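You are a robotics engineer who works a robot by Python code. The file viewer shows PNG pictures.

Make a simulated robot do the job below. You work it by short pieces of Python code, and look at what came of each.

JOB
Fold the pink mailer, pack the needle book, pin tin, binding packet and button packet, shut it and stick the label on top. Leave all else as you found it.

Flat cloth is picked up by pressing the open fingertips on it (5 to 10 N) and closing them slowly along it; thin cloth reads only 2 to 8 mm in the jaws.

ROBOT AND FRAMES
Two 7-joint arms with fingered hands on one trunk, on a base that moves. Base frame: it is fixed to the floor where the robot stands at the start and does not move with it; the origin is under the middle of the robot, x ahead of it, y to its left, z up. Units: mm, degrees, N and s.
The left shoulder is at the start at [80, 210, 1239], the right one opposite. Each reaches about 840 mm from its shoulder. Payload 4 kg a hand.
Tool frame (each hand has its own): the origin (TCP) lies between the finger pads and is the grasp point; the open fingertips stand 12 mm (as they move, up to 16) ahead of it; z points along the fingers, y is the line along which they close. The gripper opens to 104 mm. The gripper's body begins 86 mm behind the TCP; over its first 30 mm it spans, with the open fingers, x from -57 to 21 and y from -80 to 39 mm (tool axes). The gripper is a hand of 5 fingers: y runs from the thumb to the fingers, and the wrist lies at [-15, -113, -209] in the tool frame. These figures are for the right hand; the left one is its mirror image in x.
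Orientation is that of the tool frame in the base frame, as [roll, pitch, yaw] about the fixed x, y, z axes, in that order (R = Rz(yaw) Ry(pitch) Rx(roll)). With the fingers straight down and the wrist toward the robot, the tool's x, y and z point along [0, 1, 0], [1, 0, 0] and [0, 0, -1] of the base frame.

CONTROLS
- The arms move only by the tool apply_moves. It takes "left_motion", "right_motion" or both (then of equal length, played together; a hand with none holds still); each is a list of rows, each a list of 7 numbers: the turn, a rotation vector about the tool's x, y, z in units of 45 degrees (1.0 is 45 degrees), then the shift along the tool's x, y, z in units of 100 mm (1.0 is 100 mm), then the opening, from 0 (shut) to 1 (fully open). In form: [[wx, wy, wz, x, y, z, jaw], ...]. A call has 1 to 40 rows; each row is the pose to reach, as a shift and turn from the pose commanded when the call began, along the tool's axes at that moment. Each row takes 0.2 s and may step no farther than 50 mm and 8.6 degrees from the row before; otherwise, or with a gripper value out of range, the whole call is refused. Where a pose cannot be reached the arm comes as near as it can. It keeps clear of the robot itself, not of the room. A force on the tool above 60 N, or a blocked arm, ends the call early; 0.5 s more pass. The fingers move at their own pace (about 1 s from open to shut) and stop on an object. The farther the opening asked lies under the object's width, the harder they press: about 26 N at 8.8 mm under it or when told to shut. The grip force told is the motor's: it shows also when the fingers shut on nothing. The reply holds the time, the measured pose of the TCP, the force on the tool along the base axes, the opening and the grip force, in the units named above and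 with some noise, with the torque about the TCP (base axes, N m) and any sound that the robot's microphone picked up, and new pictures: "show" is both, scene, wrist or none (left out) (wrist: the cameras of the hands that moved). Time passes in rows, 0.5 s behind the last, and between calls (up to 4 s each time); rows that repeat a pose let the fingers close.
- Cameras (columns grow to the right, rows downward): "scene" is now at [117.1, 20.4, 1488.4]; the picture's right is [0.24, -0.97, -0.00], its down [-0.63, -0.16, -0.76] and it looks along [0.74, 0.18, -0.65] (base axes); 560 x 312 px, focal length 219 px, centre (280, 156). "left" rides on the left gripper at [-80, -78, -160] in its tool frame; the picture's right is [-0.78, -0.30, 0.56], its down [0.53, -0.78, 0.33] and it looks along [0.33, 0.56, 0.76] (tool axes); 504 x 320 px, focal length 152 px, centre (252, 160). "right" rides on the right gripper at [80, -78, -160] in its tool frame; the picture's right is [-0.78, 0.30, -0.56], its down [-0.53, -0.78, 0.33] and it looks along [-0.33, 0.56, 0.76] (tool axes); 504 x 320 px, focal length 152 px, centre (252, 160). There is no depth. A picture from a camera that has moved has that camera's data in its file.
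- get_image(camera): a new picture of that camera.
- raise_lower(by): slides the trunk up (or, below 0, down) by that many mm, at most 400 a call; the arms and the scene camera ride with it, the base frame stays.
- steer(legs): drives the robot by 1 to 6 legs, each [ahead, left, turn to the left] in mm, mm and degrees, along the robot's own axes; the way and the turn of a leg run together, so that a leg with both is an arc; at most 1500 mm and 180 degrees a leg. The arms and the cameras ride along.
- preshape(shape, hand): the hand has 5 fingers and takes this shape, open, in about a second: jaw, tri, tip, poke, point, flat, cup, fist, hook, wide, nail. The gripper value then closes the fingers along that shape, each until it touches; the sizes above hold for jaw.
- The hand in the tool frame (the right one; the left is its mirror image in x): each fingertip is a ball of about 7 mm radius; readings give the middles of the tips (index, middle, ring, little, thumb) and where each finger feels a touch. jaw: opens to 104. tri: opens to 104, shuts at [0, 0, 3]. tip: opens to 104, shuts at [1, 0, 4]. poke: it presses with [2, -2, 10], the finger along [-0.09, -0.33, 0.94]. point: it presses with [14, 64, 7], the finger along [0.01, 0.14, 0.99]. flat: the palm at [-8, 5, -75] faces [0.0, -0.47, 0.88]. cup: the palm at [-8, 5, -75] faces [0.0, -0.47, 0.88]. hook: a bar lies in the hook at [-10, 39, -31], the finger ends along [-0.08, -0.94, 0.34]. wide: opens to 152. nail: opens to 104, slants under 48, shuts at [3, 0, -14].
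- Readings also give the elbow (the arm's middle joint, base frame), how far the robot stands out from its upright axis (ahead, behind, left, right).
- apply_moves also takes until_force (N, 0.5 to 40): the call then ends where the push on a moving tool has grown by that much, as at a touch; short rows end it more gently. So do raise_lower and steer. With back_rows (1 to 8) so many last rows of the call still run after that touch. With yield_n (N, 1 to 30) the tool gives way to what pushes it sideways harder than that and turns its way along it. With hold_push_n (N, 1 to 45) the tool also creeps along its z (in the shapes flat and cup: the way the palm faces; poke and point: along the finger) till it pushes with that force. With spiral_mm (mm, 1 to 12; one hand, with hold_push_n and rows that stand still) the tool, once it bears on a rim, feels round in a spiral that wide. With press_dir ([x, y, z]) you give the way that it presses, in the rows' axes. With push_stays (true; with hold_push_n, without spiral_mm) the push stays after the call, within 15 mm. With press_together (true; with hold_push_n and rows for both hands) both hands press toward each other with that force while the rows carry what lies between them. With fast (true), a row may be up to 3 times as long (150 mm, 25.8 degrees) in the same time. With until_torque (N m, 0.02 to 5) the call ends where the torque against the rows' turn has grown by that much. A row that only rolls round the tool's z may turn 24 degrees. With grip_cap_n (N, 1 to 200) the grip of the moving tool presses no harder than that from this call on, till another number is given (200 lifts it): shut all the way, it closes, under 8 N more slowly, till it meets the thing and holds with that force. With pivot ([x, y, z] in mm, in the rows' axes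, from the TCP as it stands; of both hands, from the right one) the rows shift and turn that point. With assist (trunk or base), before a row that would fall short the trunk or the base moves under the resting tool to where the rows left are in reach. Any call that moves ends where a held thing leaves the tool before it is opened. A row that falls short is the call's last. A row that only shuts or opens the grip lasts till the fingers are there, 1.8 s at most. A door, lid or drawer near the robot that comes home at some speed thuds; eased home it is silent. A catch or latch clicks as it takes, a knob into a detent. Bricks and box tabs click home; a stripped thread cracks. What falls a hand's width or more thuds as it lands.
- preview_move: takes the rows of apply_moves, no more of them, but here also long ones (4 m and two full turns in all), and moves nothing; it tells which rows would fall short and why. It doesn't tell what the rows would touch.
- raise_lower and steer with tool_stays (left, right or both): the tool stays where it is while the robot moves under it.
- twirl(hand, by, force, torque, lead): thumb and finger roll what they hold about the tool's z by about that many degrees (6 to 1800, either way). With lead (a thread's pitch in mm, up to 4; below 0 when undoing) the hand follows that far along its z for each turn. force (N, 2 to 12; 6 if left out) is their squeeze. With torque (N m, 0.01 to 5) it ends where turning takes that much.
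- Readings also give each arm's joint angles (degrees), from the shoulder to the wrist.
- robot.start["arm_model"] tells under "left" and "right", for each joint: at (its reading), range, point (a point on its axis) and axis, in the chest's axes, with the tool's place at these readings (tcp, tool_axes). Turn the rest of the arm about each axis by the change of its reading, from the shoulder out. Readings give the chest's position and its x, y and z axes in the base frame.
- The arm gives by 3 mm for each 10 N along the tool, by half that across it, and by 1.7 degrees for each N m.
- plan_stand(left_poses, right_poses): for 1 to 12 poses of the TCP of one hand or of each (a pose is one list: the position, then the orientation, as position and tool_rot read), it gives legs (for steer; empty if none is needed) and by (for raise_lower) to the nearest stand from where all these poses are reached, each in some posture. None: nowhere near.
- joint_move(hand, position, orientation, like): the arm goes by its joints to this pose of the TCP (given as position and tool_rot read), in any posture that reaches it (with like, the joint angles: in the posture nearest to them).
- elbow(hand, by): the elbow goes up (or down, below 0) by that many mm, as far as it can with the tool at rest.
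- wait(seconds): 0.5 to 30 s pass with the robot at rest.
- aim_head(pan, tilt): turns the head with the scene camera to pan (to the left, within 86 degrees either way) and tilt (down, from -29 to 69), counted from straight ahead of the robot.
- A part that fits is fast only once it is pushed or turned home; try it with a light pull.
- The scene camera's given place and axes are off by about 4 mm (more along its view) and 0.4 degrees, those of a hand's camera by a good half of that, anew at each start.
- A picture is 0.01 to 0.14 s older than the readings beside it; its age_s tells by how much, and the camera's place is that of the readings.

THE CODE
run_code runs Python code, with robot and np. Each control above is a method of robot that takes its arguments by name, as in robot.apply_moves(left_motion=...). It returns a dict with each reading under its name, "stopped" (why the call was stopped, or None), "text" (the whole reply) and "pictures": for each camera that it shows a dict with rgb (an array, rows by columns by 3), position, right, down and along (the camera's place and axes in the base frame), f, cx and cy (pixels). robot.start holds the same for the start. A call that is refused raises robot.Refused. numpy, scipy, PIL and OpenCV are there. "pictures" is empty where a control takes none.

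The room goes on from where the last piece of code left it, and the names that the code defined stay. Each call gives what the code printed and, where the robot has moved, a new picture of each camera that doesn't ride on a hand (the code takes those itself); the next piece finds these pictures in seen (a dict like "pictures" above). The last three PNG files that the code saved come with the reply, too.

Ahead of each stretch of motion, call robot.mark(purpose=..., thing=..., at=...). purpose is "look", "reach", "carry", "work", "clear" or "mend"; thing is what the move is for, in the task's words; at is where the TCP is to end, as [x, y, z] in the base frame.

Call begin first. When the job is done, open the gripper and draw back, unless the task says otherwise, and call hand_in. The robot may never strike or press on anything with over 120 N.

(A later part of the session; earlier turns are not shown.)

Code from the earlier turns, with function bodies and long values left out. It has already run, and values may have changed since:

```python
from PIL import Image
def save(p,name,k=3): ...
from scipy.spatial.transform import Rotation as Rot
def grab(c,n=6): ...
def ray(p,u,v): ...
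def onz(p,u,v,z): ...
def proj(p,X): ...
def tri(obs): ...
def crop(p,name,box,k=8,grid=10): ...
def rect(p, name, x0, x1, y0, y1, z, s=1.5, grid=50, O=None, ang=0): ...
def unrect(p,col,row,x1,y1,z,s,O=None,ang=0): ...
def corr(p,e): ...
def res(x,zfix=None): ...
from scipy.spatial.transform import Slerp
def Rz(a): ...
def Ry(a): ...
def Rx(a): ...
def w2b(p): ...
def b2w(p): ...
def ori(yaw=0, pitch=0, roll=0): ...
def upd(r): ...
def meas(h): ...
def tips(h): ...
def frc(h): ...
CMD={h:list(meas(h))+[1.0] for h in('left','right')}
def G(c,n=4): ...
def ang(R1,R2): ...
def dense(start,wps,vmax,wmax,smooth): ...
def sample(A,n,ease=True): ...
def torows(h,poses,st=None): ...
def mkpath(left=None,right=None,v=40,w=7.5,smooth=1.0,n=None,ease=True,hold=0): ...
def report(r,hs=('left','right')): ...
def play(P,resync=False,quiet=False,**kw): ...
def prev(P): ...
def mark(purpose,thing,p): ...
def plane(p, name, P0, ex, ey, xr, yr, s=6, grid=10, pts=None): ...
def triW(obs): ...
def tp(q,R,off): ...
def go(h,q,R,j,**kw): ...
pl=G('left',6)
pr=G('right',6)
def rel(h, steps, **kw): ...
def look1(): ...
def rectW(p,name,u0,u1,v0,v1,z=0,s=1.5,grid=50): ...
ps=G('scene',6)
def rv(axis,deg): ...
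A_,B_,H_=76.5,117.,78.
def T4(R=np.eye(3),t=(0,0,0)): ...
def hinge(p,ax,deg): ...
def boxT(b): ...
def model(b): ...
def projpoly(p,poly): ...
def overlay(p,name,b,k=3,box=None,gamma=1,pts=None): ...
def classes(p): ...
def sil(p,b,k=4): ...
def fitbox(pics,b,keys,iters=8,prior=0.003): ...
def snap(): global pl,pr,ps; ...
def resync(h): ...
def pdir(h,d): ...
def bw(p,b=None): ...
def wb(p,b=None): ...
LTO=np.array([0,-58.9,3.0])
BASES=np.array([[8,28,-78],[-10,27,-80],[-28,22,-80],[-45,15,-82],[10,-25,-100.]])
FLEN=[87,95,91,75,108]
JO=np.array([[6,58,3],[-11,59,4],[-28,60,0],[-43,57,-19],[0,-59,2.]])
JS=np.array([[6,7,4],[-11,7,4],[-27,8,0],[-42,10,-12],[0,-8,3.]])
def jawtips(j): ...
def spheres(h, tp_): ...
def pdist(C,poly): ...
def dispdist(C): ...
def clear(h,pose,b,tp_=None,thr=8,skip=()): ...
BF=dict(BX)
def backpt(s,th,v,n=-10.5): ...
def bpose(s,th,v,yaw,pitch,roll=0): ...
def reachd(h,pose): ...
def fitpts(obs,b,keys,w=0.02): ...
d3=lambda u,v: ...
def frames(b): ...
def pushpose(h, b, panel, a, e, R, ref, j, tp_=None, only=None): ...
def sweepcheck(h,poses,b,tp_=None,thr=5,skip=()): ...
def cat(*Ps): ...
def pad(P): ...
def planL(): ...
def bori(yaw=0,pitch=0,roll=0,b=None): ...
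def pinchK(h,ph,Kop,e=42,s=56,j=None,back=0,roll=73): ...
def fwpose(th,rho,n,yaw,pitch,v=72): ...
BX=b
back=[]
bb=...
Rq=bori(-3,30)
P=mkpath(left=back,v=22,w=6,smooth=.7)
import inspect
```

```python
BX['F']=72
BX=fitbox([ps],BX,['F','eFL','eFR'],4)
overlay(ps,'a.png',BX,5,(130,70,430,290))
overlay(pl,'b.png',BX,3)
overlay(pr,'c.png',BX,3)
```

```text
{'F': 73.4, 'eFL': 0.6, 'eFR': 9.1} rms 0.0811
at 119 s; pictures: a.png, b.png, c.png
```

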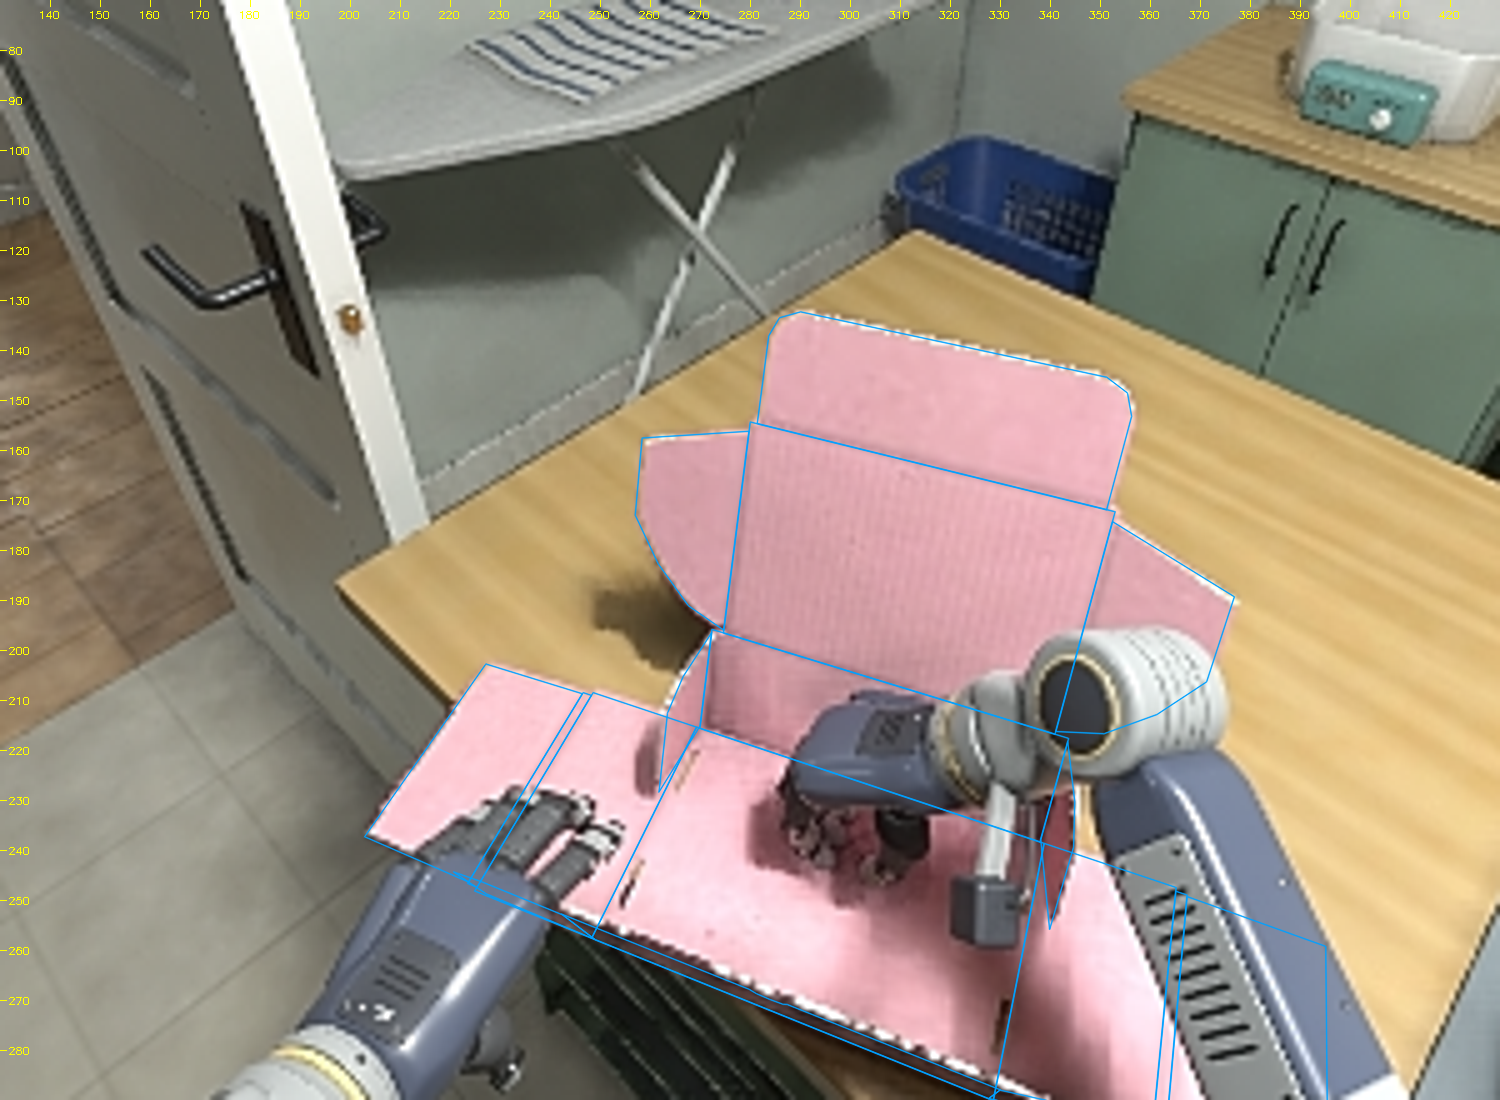

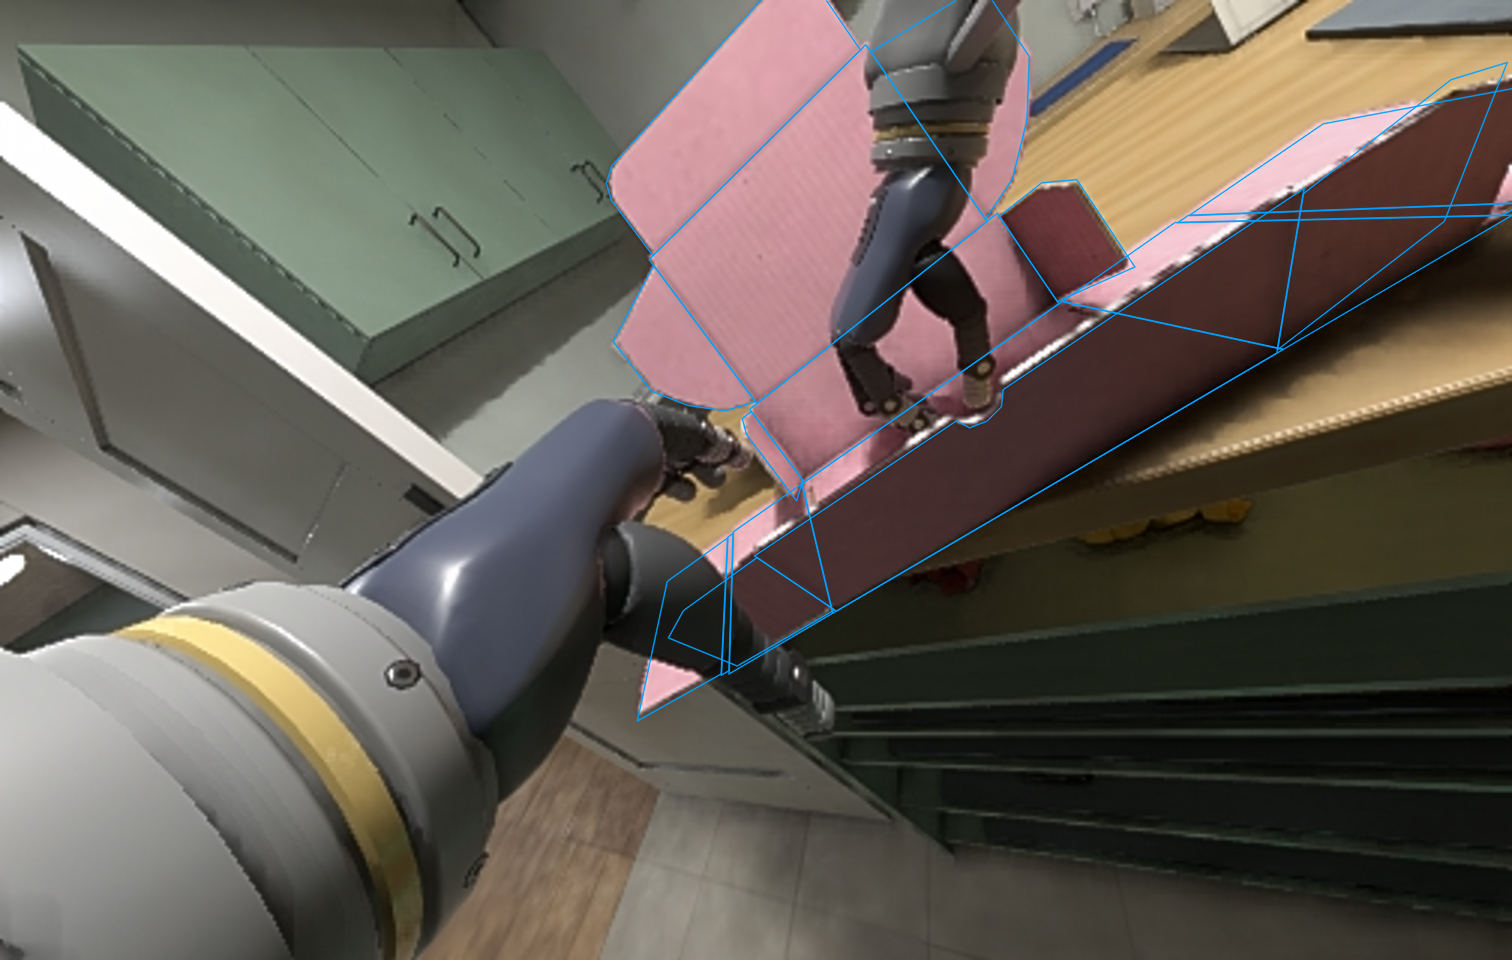

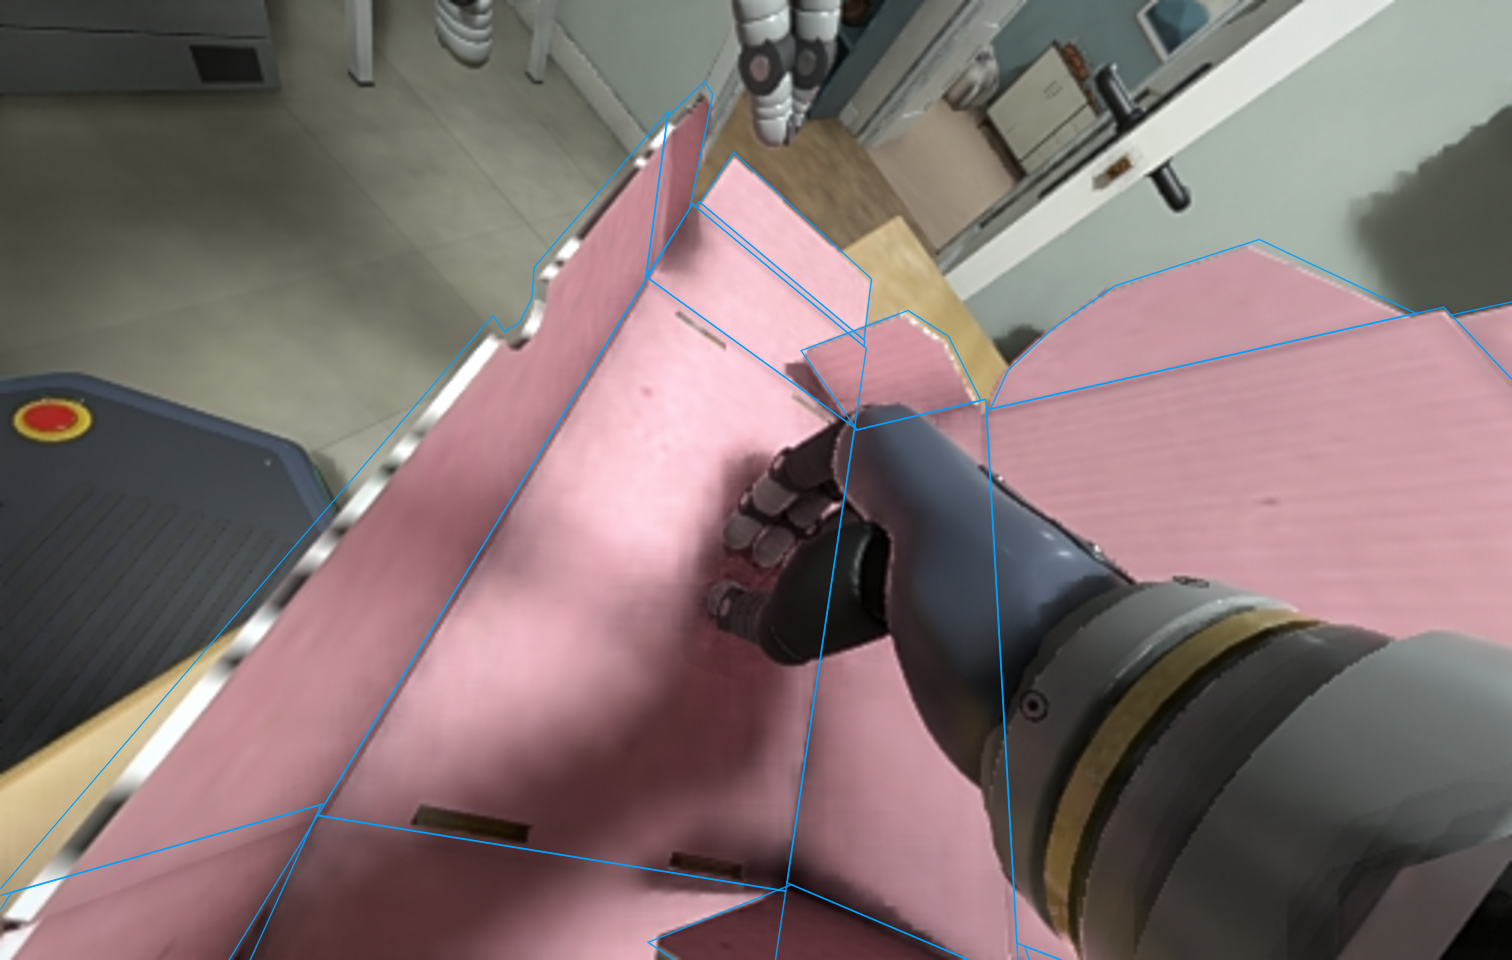

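```python
BX.update(F=75,eFL=0,eFR=0,u=-157.6,v=45.2); BF.update(u=-157.6,v=45.2)
for h in('left','right'):
    print(h,[ (j_['range']) for j_ in robot.start['arm_model'][h]['joints']] if 'joints' in robot.start['arm_model'][h] else robot.start['arm_model'][h])
r=robot.apply_moves.__doc__
print(CMD['right'][0],meas('right')[0],frc('right'))
def wallR(Fd,roll): return Rz(BF['a'])@Ry(-(90-Fd))@ori(0,0,roll)
def wallP(Fd,s,v,d=0):
    k=np.radians(Fd); return bw([-A_-s*np.cos(k)+d*np.sin(k),v,1.5+s*np.sin(k)+d*np.cos(k)],BF)
print(wallR(75,0).round(2), bori(0,15).round(2))
print(wallR(90,25).round(2))
```

```text
left {'at': [-3.22, 29.86, -1.79, 121.39, -2.37, -114.24, 3.37], 'range': [[-107.0, 107.0], [-66.0, 124.0], [-147.0, 147.0], [2.0, 147.0], [-164.0, 164.0], [-115.0, 115.0], [-172.0, 172.0]], 'point': [[76.6, 210.3, 70.3], [76.8, 210.2, 0.3], [121.7, 207.7, -77.7], [209.3, 203.4, -269.5], [237.5, 199.6, -175.7], [334.7, 188.7, 3.4], [377.0, 188.7, -52.4]], 'axis': [[-0.0026, 0.0002, 1.0], [-0.0561, -0.9984, 0.0001], [-0.4993, 0.0281, 0.866], [-0.0831, -0.9964, -0.0156], [-0.4762, 0.0534, -0.8777], [-0.0468, -0.9983, -0.0353], [-0.6051, 0.0002, 0.7961]], 'slides': [False, False, False, False, False, False, False], 'tcp': [449.0, 173.6, -205.4], 'tool_axes': [[0.0, 1.0, -0.0002], [1.0, 0.0, 0.0041], [0.0041, -0.0002, -1.0]]}
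right {'at': [10.75, 40.48, -5.35, 97.74, 6.95, -100.93, -1.89], 'range': [[-107.0, 107.0], [-66.0, 124.0], [-147.0, 147.0], [2.0, 147.0], [-164.0, 164.0], [-115.0, 115.0], [-172.0, 172.0]], 'point': [[76.6, -209.7, 70.3], [76.8, -209.8, 0.3], [134.4, -220.7, -68.0], [253.5, -245.2, -240.3], [302.8, -245.8, -155.5], [438.8, -252.4, -3.6], [481.2, -252.4, -59.4]], 'axis': [[0.0026, -0.0002, -1.0], [-0.1866, -0.9824, -0.0003], [0.6398, -0.1213, -0.7589], [-0.1162, -0.9914, 0.0604], [0.6666, -0.0328, 0.7447], [-0.0263, -0.9994, -0.0204], [0.605, 0.0003, -0.7962]], 'slides': [False, False, False, False, False, False, False], 'tcp': [553.1, -237.4, -212.4], 'tool_axes': [[0.0, 1.0, 0.0005], [1.0, 0.0, 0.004], [0.004, 0.0005, -1.0]]}
[-141.51095752   32.54856722   10.94914408] [-141.01372961   32.72396767   17.        ] [ 0.55983961  0.16303254 16.4       ]
[[ 0.12  0.96  0.26]
 [ 0.99 -0.11 -0.03]
 [ 0.    0.26 -0.97]] [[ 0.12  0.96  0.26]
 [ 0.99 -0.11 -0.03]
 [ 0.    0.26 -0.97]]
[[ 0.11  0.99  0.05]
 [ 0.9  -0.12  0.42]
 [ 0.42  0.   -0.91]]
at 119 s; pictures: none, as the robot has not moved
```

```python
def hh(PL,PR):
    best=(999,)
    for i,(a,b) in enumerate(zip(PL,PR)):
        N1,C1,r1=spheres('left',jawtips(a[2])); N2,C2,r2=spheres('right',jawtips(b[2]))
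        D=np.linalg.norm((a[0]+C1@a[1].T)[:,None]-(b[0]+C2@b[1].T)[None],axis=2)-r1[:,None]-r2[None]
        k=np.unravel_index(D.argmin(),D.shape)
        if D.min()<best[0]: best=(round(float(D.min())),i,N1[k[0]],N2[k[1]])
    print('hand to hand',best)
def LT(i,j): return jawtips(j)[i]*[-1,1,1]
def RT(i,j): return jawtips(j)[i]
def earF(ph,Fd=88,e=48,s=58,j=0.5,back=0,roll=-28,yaw=0,pitch=8):
    t=np.radians(ph); a=e*np.sin(t)-(9+back)*np.cos(t); c=-e*np.cos(t)-(9+back)*np.sin(t)
    q=wallP(Fd,s,114.5-c,a); R=Rz(BF['a']+yaw)@Ry(-pitch)@ori(0,0,roll)
    return (tp(q,R,LT(0,j)),R,j)
VR=-48
p0,R0,_=CMD['right']
RRw=wallR(75,18)
wr=[(p0+[-3,-3,45],Slerp([0,1],Rot.from_matrix([R0,RRw]))(0.12).as_matrix(),0.2),
    (bw([-35,-35,112],BF),Slerp([0,1],Rot.from_matrix([R0,RRw]))(0.6).as_matrix(),0.35),
    (wallP(75,118,VR-15),RRw,0.45),(wallP(75,54,VR),RRw,0.42)]
e0=earF(0,75,back=22,roll=-18,pitch=18)
wl=[(e0[0]+[-5,0,48],e0[1],0.6),e0]
P=mkpath(left=wl,right=wr,v=36,w=7.5,smooth=1.5)
sweepcheck('right',P['right'][2:],BX,thr=8); sweepcheck('left',P['left'],BX,thr=8); hh(P['left'],P['right'])
prev(P);print(reachd('right',P['right'][-1]),reachd('left',P['left'][-1]))
print(wb(e0[0]+e0[1]@LT(0,.5),BF))
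```

```text
right 13 rows; near: {}
left 15 rows; near: {}
hand to hand (101, 0, 'indextip', 'index')
15 rows: every row is in reach
left fingertips at the last pose, as now bent (base frame): [[447.0, 461.0, 910.0], [439.0, 476.0, 903.0], [430.0, 490.0, 901.0], [413.0, 503.0, 914.0], [353.0, 400.0, 874.0]]
right fingertips at the last pose, as now bent (base frame): [[584.0, 310.0, 902.0], [595.0, 298.0, 897.0], [606.0, 285.0, 896.0], [616.0, 270.0, 903.0], [564.0, 288.0, 894.0]]
262.9874053930975 247.30997789737398
[-121.45520523  162.5          49.50030753]
at 121 s; pictures: scene
```

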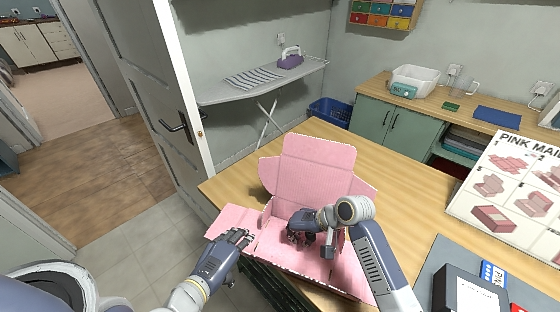

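```python
wr[-1]=(wallP(75,54,VR),RRw,0.3)
P=mkpath(left=wl,right=wr,v=36,w=7.5,smooth=1.5)
mark('reach','pink mailer: front wall, to hold it',wr[-1][0])
r=play(P)
snap()
overlay(ps,'a.png',BX,5,(170,110,430,312),pts=list(tips('left'))+list(tips('right')))
overlay(pl,'b.png',BX,3)
overlay(pr,'c.png',BX,3)
```

```text
t 125.0 stopped: None
  left p [-290.4  230.6   42.5] err [-0.8 -0.5  0.1] aerr 0.5 F [-0.5 -0.1  0.8] T [-0.02  0.03 -0.01] w 51.5 g 0.0 q [  8. -35.  35. 124.  72. -68. -50.] elb [-690.  155.  152.]
  right p [-253.9    7.1   50.1] err [-0.8 -1.  -5.1] aerr 0.2 F [-0.2 -0.2  0.8] T [ 0.02 -0.02  0.  ] w 31.2 g 0.0 q [-20. -17. -36. 120. -47. -64.  66.] elb [-599. -272.  108.]
  > left joints allow a turn about the tool's z of: [210.0, -10.0]
  > right joints allow a turn about the tool's z of: [50.0, -140.0]
at 125 s; pictures: scene, a.png, b.png, c.png
```

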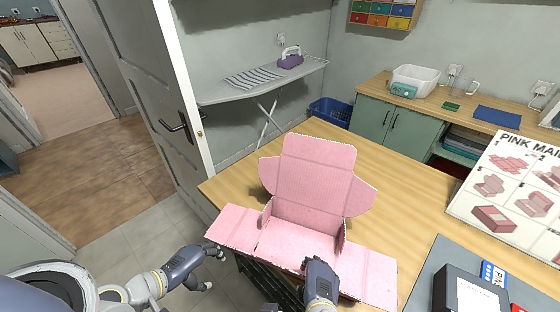

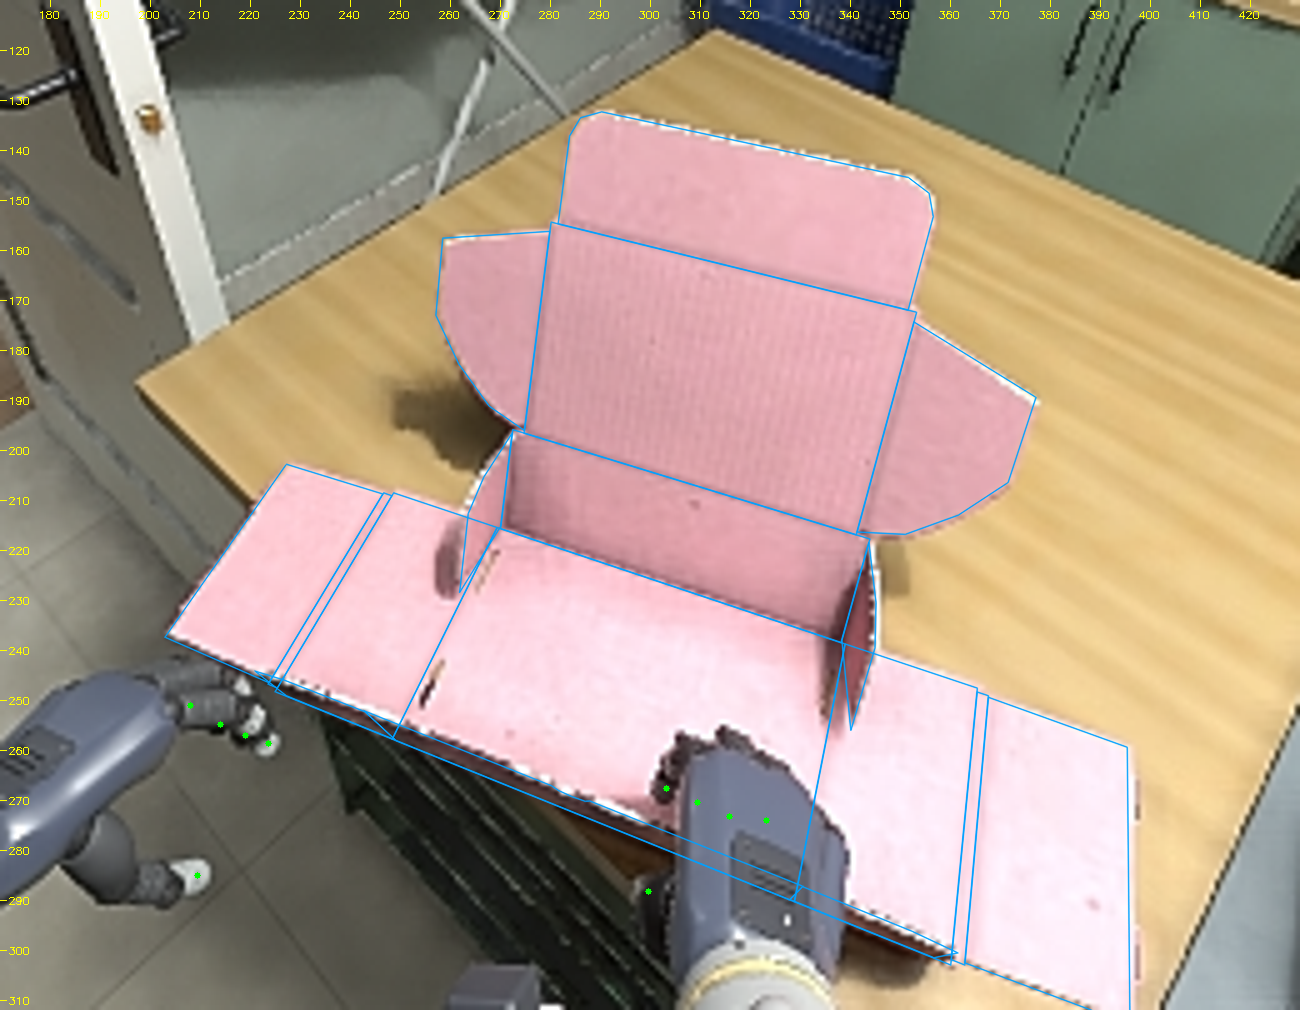

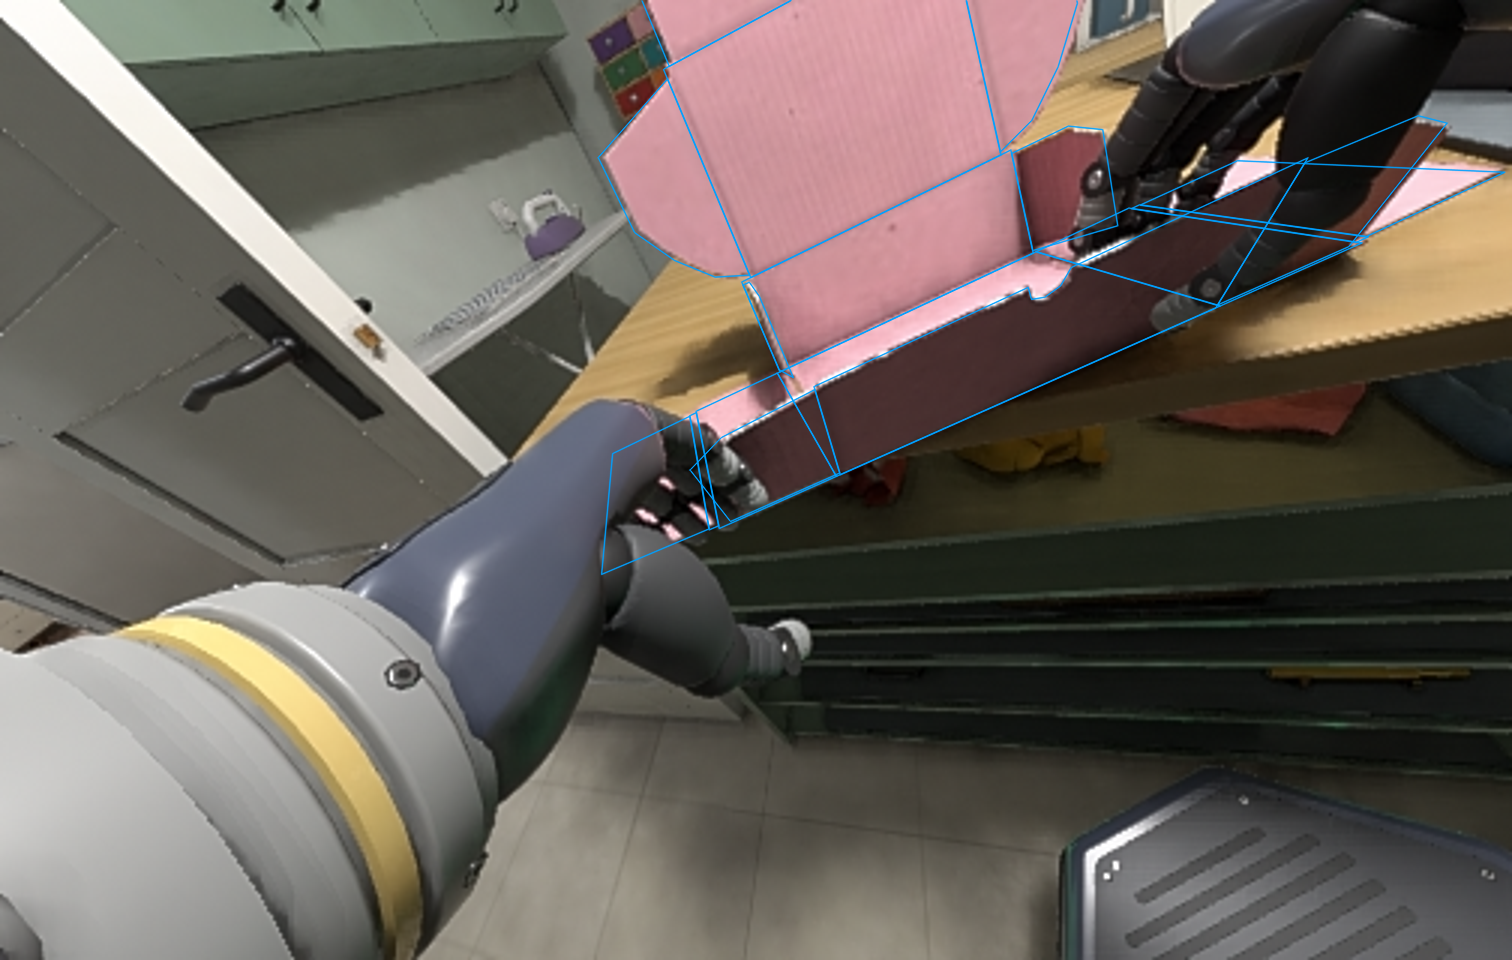

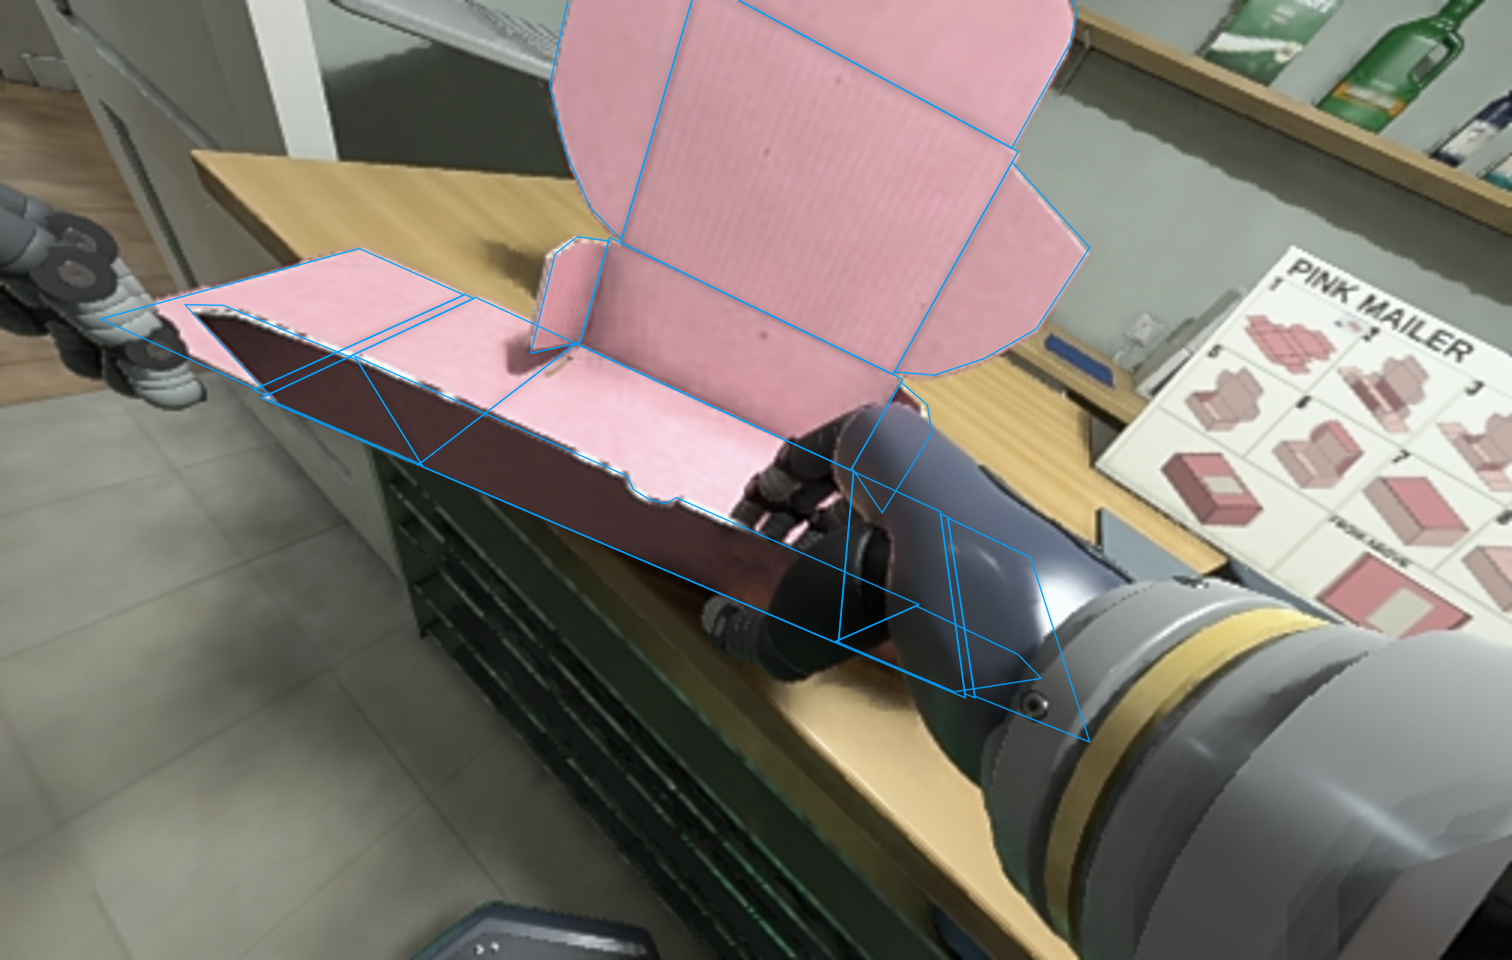

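```python
def avgmeas(h,n=1): return meas(h)
CMD['right'][0]=CMD['right'][0]+np.array([-0.3,-0.3,-5.0])
p0,R0,_=CMD['right']
def rotcrease(p,R,deg):
    o=bw([-A_,0,1.5],BF); M=Rz(BF['a'])@Ry(deg)@Rz(-BF['a']); return o+M@(p-o),M@R
p1,R1_=rotcrease(p0,R0,13.5)
mark('work','pink mailer: hold the front wall upright',p1)
r=play({'right':[[p0,R0,0.0]]},grip_cap_n=200)
print(np.array([wb(t,BF) for t in tips('right')]).round(1))
P={'right':[list(rotcrease(p0+[0,0,-dz],R0,d))+[0.0] for d,dz in((0,2),(3,3),(7.5,3),(11.5,3),(13.5,3),(13.5,3))]}
r=play(P,hold_push_n=12,press_dir=pdir('right',[0,0,-1]),push_stays=True)
snap()
print(np.array([wb(t,BF) for t in tips('right')]).round(1))
BX['F']=88
BX=fitbox([ps,pr],BX,['u','v','a','F'],4)
overlay(ps,'a.png',BX,5,(170,110,430,312),pts=list(tips('left'))+list(tips('right')))
overlay(pl,'b.png',BX,3)
overlay(pr,'c.png',BX,3)
```

```text
t 126.5 stopped: None
  left p [-289.6  231.1   41.4] err [ 0.  -0.1 -1. ] aerr 0.5 F [-0.7 -0.   0.4] T [ 0.01 -0.01  0.04] w 51.3 g 0.0 q [  8. -35.  35. 124.  72. -68. -50.] elb [-690.  155.  152.]
  right p [-254.4    8.6   50.7] err [-1.1  0.8  0.5] aerr 0.2 F [-0.2  0.4 -0.2] T [-0.03 -0.04  0.07] w 0.1 g 25.6 q [-20. -17. -36. 120. -47. -64.  66.] elb [-598. -273.  105.]
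  > left_mean force: [-0.08, -0.03, -0.14]
  > right_mean force: [-0.04, 0.24, 0.17]
  > right_touch: [[6.4, 1.5, 3.8], [-10.0, 0.5, 4.0], [-27.2, -0.9, 1.2], -, [-0.4, -2.6, 2.1]]
  > right joints allow a turn about the tool's z of: [50.0, -140.0]
[[-86.6 -41.5  49.7]
 [-85.1 -56.8  43.2]
 [-85.8 -73.7  42.6]
 [-87.8 -91.8  48.8]
 [-97.9 -47.6  45. ]]
t 128.1 stopped: None
  left p [-290.7  231.2   42.5] err [-1.1  0.   0.1] aerr 0.4 F [-0.4  0.9 -0.6] T [-0.02  0.03 -0.01] w 51.3 g 0.0 q [  8. -35.  36. 124.  71. -69. -49.] elb [-687.  153.  153.]
  right p [-242.8    4.9   52. ] err [-0.6 -1.1  4.5] aerr 0.0 F [-2.9 -2.8 15.4] T [-0.08 -0.02  0.17] w 0.1 g 26.1 q [-14.  -6. -34. 121. -25. -78.  56.] elb [-550. -251.   91.]
  > right_still pressing with: 12
  > right_touch: [[4.7, 1.0, 2.8], [-10.5, -0.8, 4.4], [-26.7, 0.1, 1.9], [-43.7, -2.7, -12.5], [1.2, -3.4, 2.6]]
  > right joints allow a turn about the tool's z of: [40.0, -280.0]
[[-75.1 -44.3  49. ]
 [-74.6 -59.   43. ]
 [-75.3 -75.4  41.2]
 [-76.9 -94.1  48.4]
 [-86.6 -48.8  47.4]]
{'u': -156.7, 'v': 39.3, 'a': -10.3, 'F': 88.0} rms 0.0871
at 128 s; pictures: scene, a.png, b.png, c.png
```

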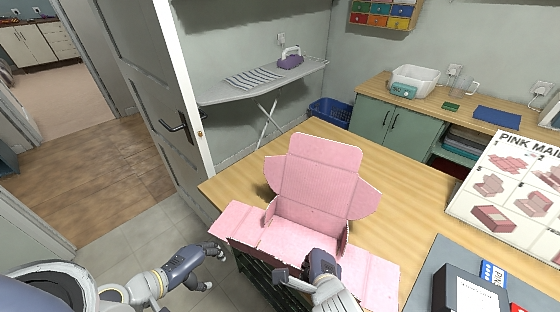

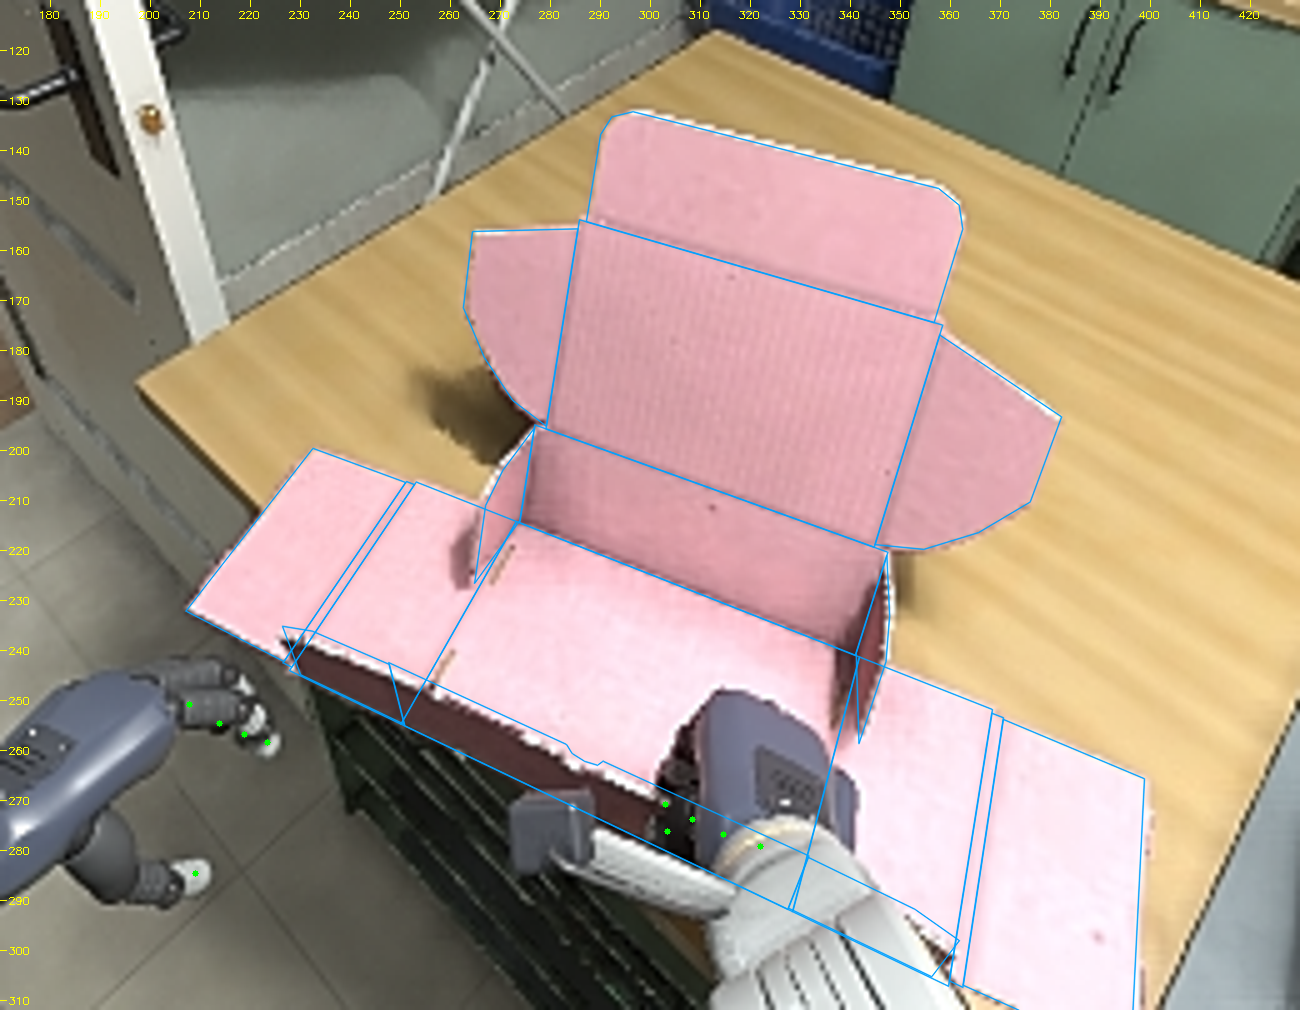

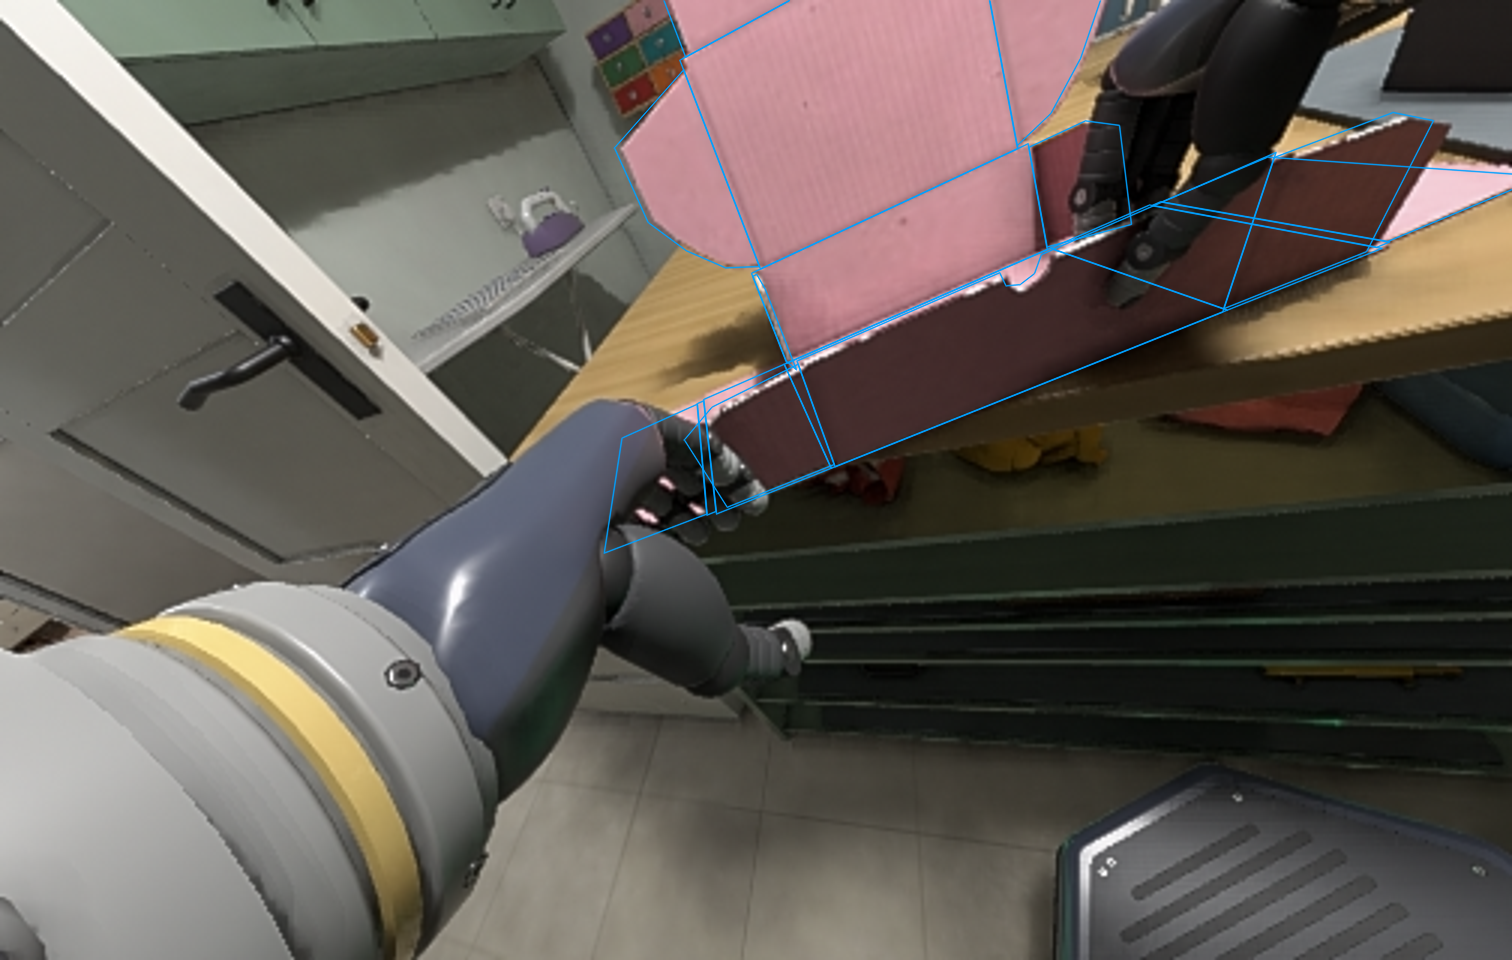

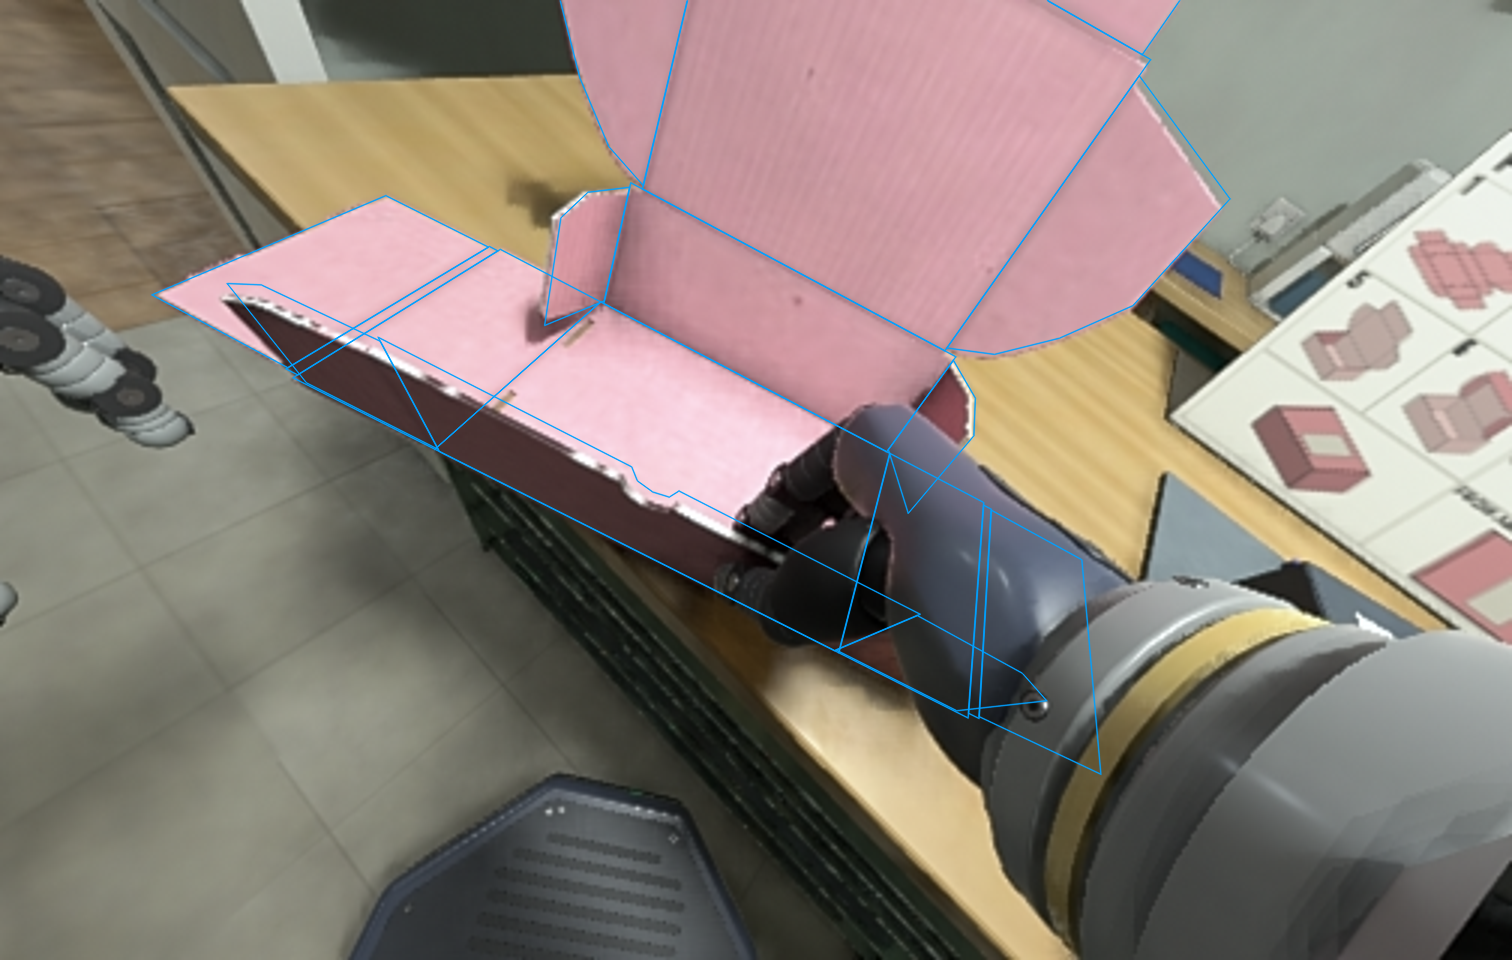

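```python
BX['F']=84
BX=fitbox([ps,pr,pl],BX,['u','v','a'],3)
BF.update(u=BX['u'],v=BX['v'],a=BX['a'])
FD=84
ims=[overlay(ps,None,BX,5,(200,200,370,312)),overlay(pr,None,BX,4,(40,70,280,210))]
Image.fromarray(np.concatenate(ims,1)).save('a.png')
def earF(ph,Fd=84,e=46,s=57,j=0.5,back=0,roll=-28,yaw=0,pitch=8,rad=8.5):
    t=np.radians(ph); a=e*np.sin(t)-(rad+back)*np.cos(t); c=-e*np.cos(t)-(rad+back)*np.sin(t)
    q=wallP(Fd,s,114.5-c,a); R=Rz(BF['a']+yaw)@Ry(-pitch)@ori(0,0,roll)
    return (tp(q,R,LT(0,j)),R,j)
def earangle(h,pose,b,key):
    N,C,r=spheres(h,jawtips(pose[2])); C=pose[0]+C@pose[1].T
    k=[i for i,x in enumerate(N) if not x.startswith('thumb')]
    last=None
    for ph in np.arange(178,-10,-1.):
        b2=dict(b); b2[key]=ph
        d=pdist(C[k],model(b2)[key])-1-r[k]
        if d.min()<0: return ph,N[k[d.argmin()]]
ws=[]
for ph,j,roll,pitch in((0,.5,-20,18),(25,.5,-22,16),(50,.52,-25,13),(75,.58,-28,10),(100,.62,-28,8),(120,.58,-28,6),(138,.46,-28,6),(152,.32,-28,6),(162,.22,-28,6)):
    x=earF(ph,j=j,roll=roll,pitch=pitch); ws.append(x)
    T=np.array([wb(x[0]+x[1]@LT(i,j),BF) for i in range(5)])
    b2=dict(BX);b2['eFL']=ph
    print(ph,earangle('left',x,BX,'eFL'),'idx',T[0].round(),'ring',T[2].round(),'th',T[4].round(),clear('left',x,b2,thr=5,skip=('eFL',)))
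P=mkpath(left=ws,v=22,w=7,smooth=0.8); prev(P); hh(P['left'],[CMD['right']]*len(P['left']))
```

```text
{'u': -157.2, 'v': 39.0, 'a': -10.3} rms 0.0761
0 (np.float64(5.0), 'middletip') idx [-91. 161.  57.] ring [-87. 193.  50.] th [-153.  166.   36.] {}
25 (np.float64(26.0), 'indextip') idx [-71. 160.  59.] ring [-67. 192.  51.] th [-134.  166.   40.] {}
50 (np.float64(49.0), 'indextip') idx [-53. 151.  61.] ring [-49. 182.  51.] th [-119.  156.   44.] {}
75 (np.float64(74.0), 'indextip') idx [-40. 135.  63.] ring [-37. 166.  50.] th [-113.  140.   48.] {}
100 (np.float64(99.0), 'indextip') idx [-36. 115.  63.] ring [-33. 146.  51.] th [-113.  121.   50.] {}
120 (np.float64(119.0), 'indextip') idx [-39.  99.  63.] ring [-36. 130.  50.] th [-112.  105.   53.] {}
138 (np.float64(137.0), 'indextip') idx [-46.  86.  62.] ring [-43. 117.  50.] th [-107.   92.   54.] {}
152 (np.float64(151.0), 'indextip') idx [-54.  78.  61.] ring [-51. 109.  49.] th [-101.   84.   54.] {}
162 (np.float64(161.0), 'indextip') idx [-60.  73.  61.] ring [-58. 104.  48.] th [-97.  79.  55.] {'thumbtip>front': 5}
10 rows: every row is in reach
left fingertips at the last pose, as now bent (base frame): [[548.0, 420.0, 912.0], [540.0, 433.0, 904.0], [533.0, 448.0, 899.0], [524.0, 464.0, 904.0], [489.0, 390.0, 904.0]]
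hand to hand (70, 9, 'camera', 'camera')
at 128 s; pictures: scene, a.png
```

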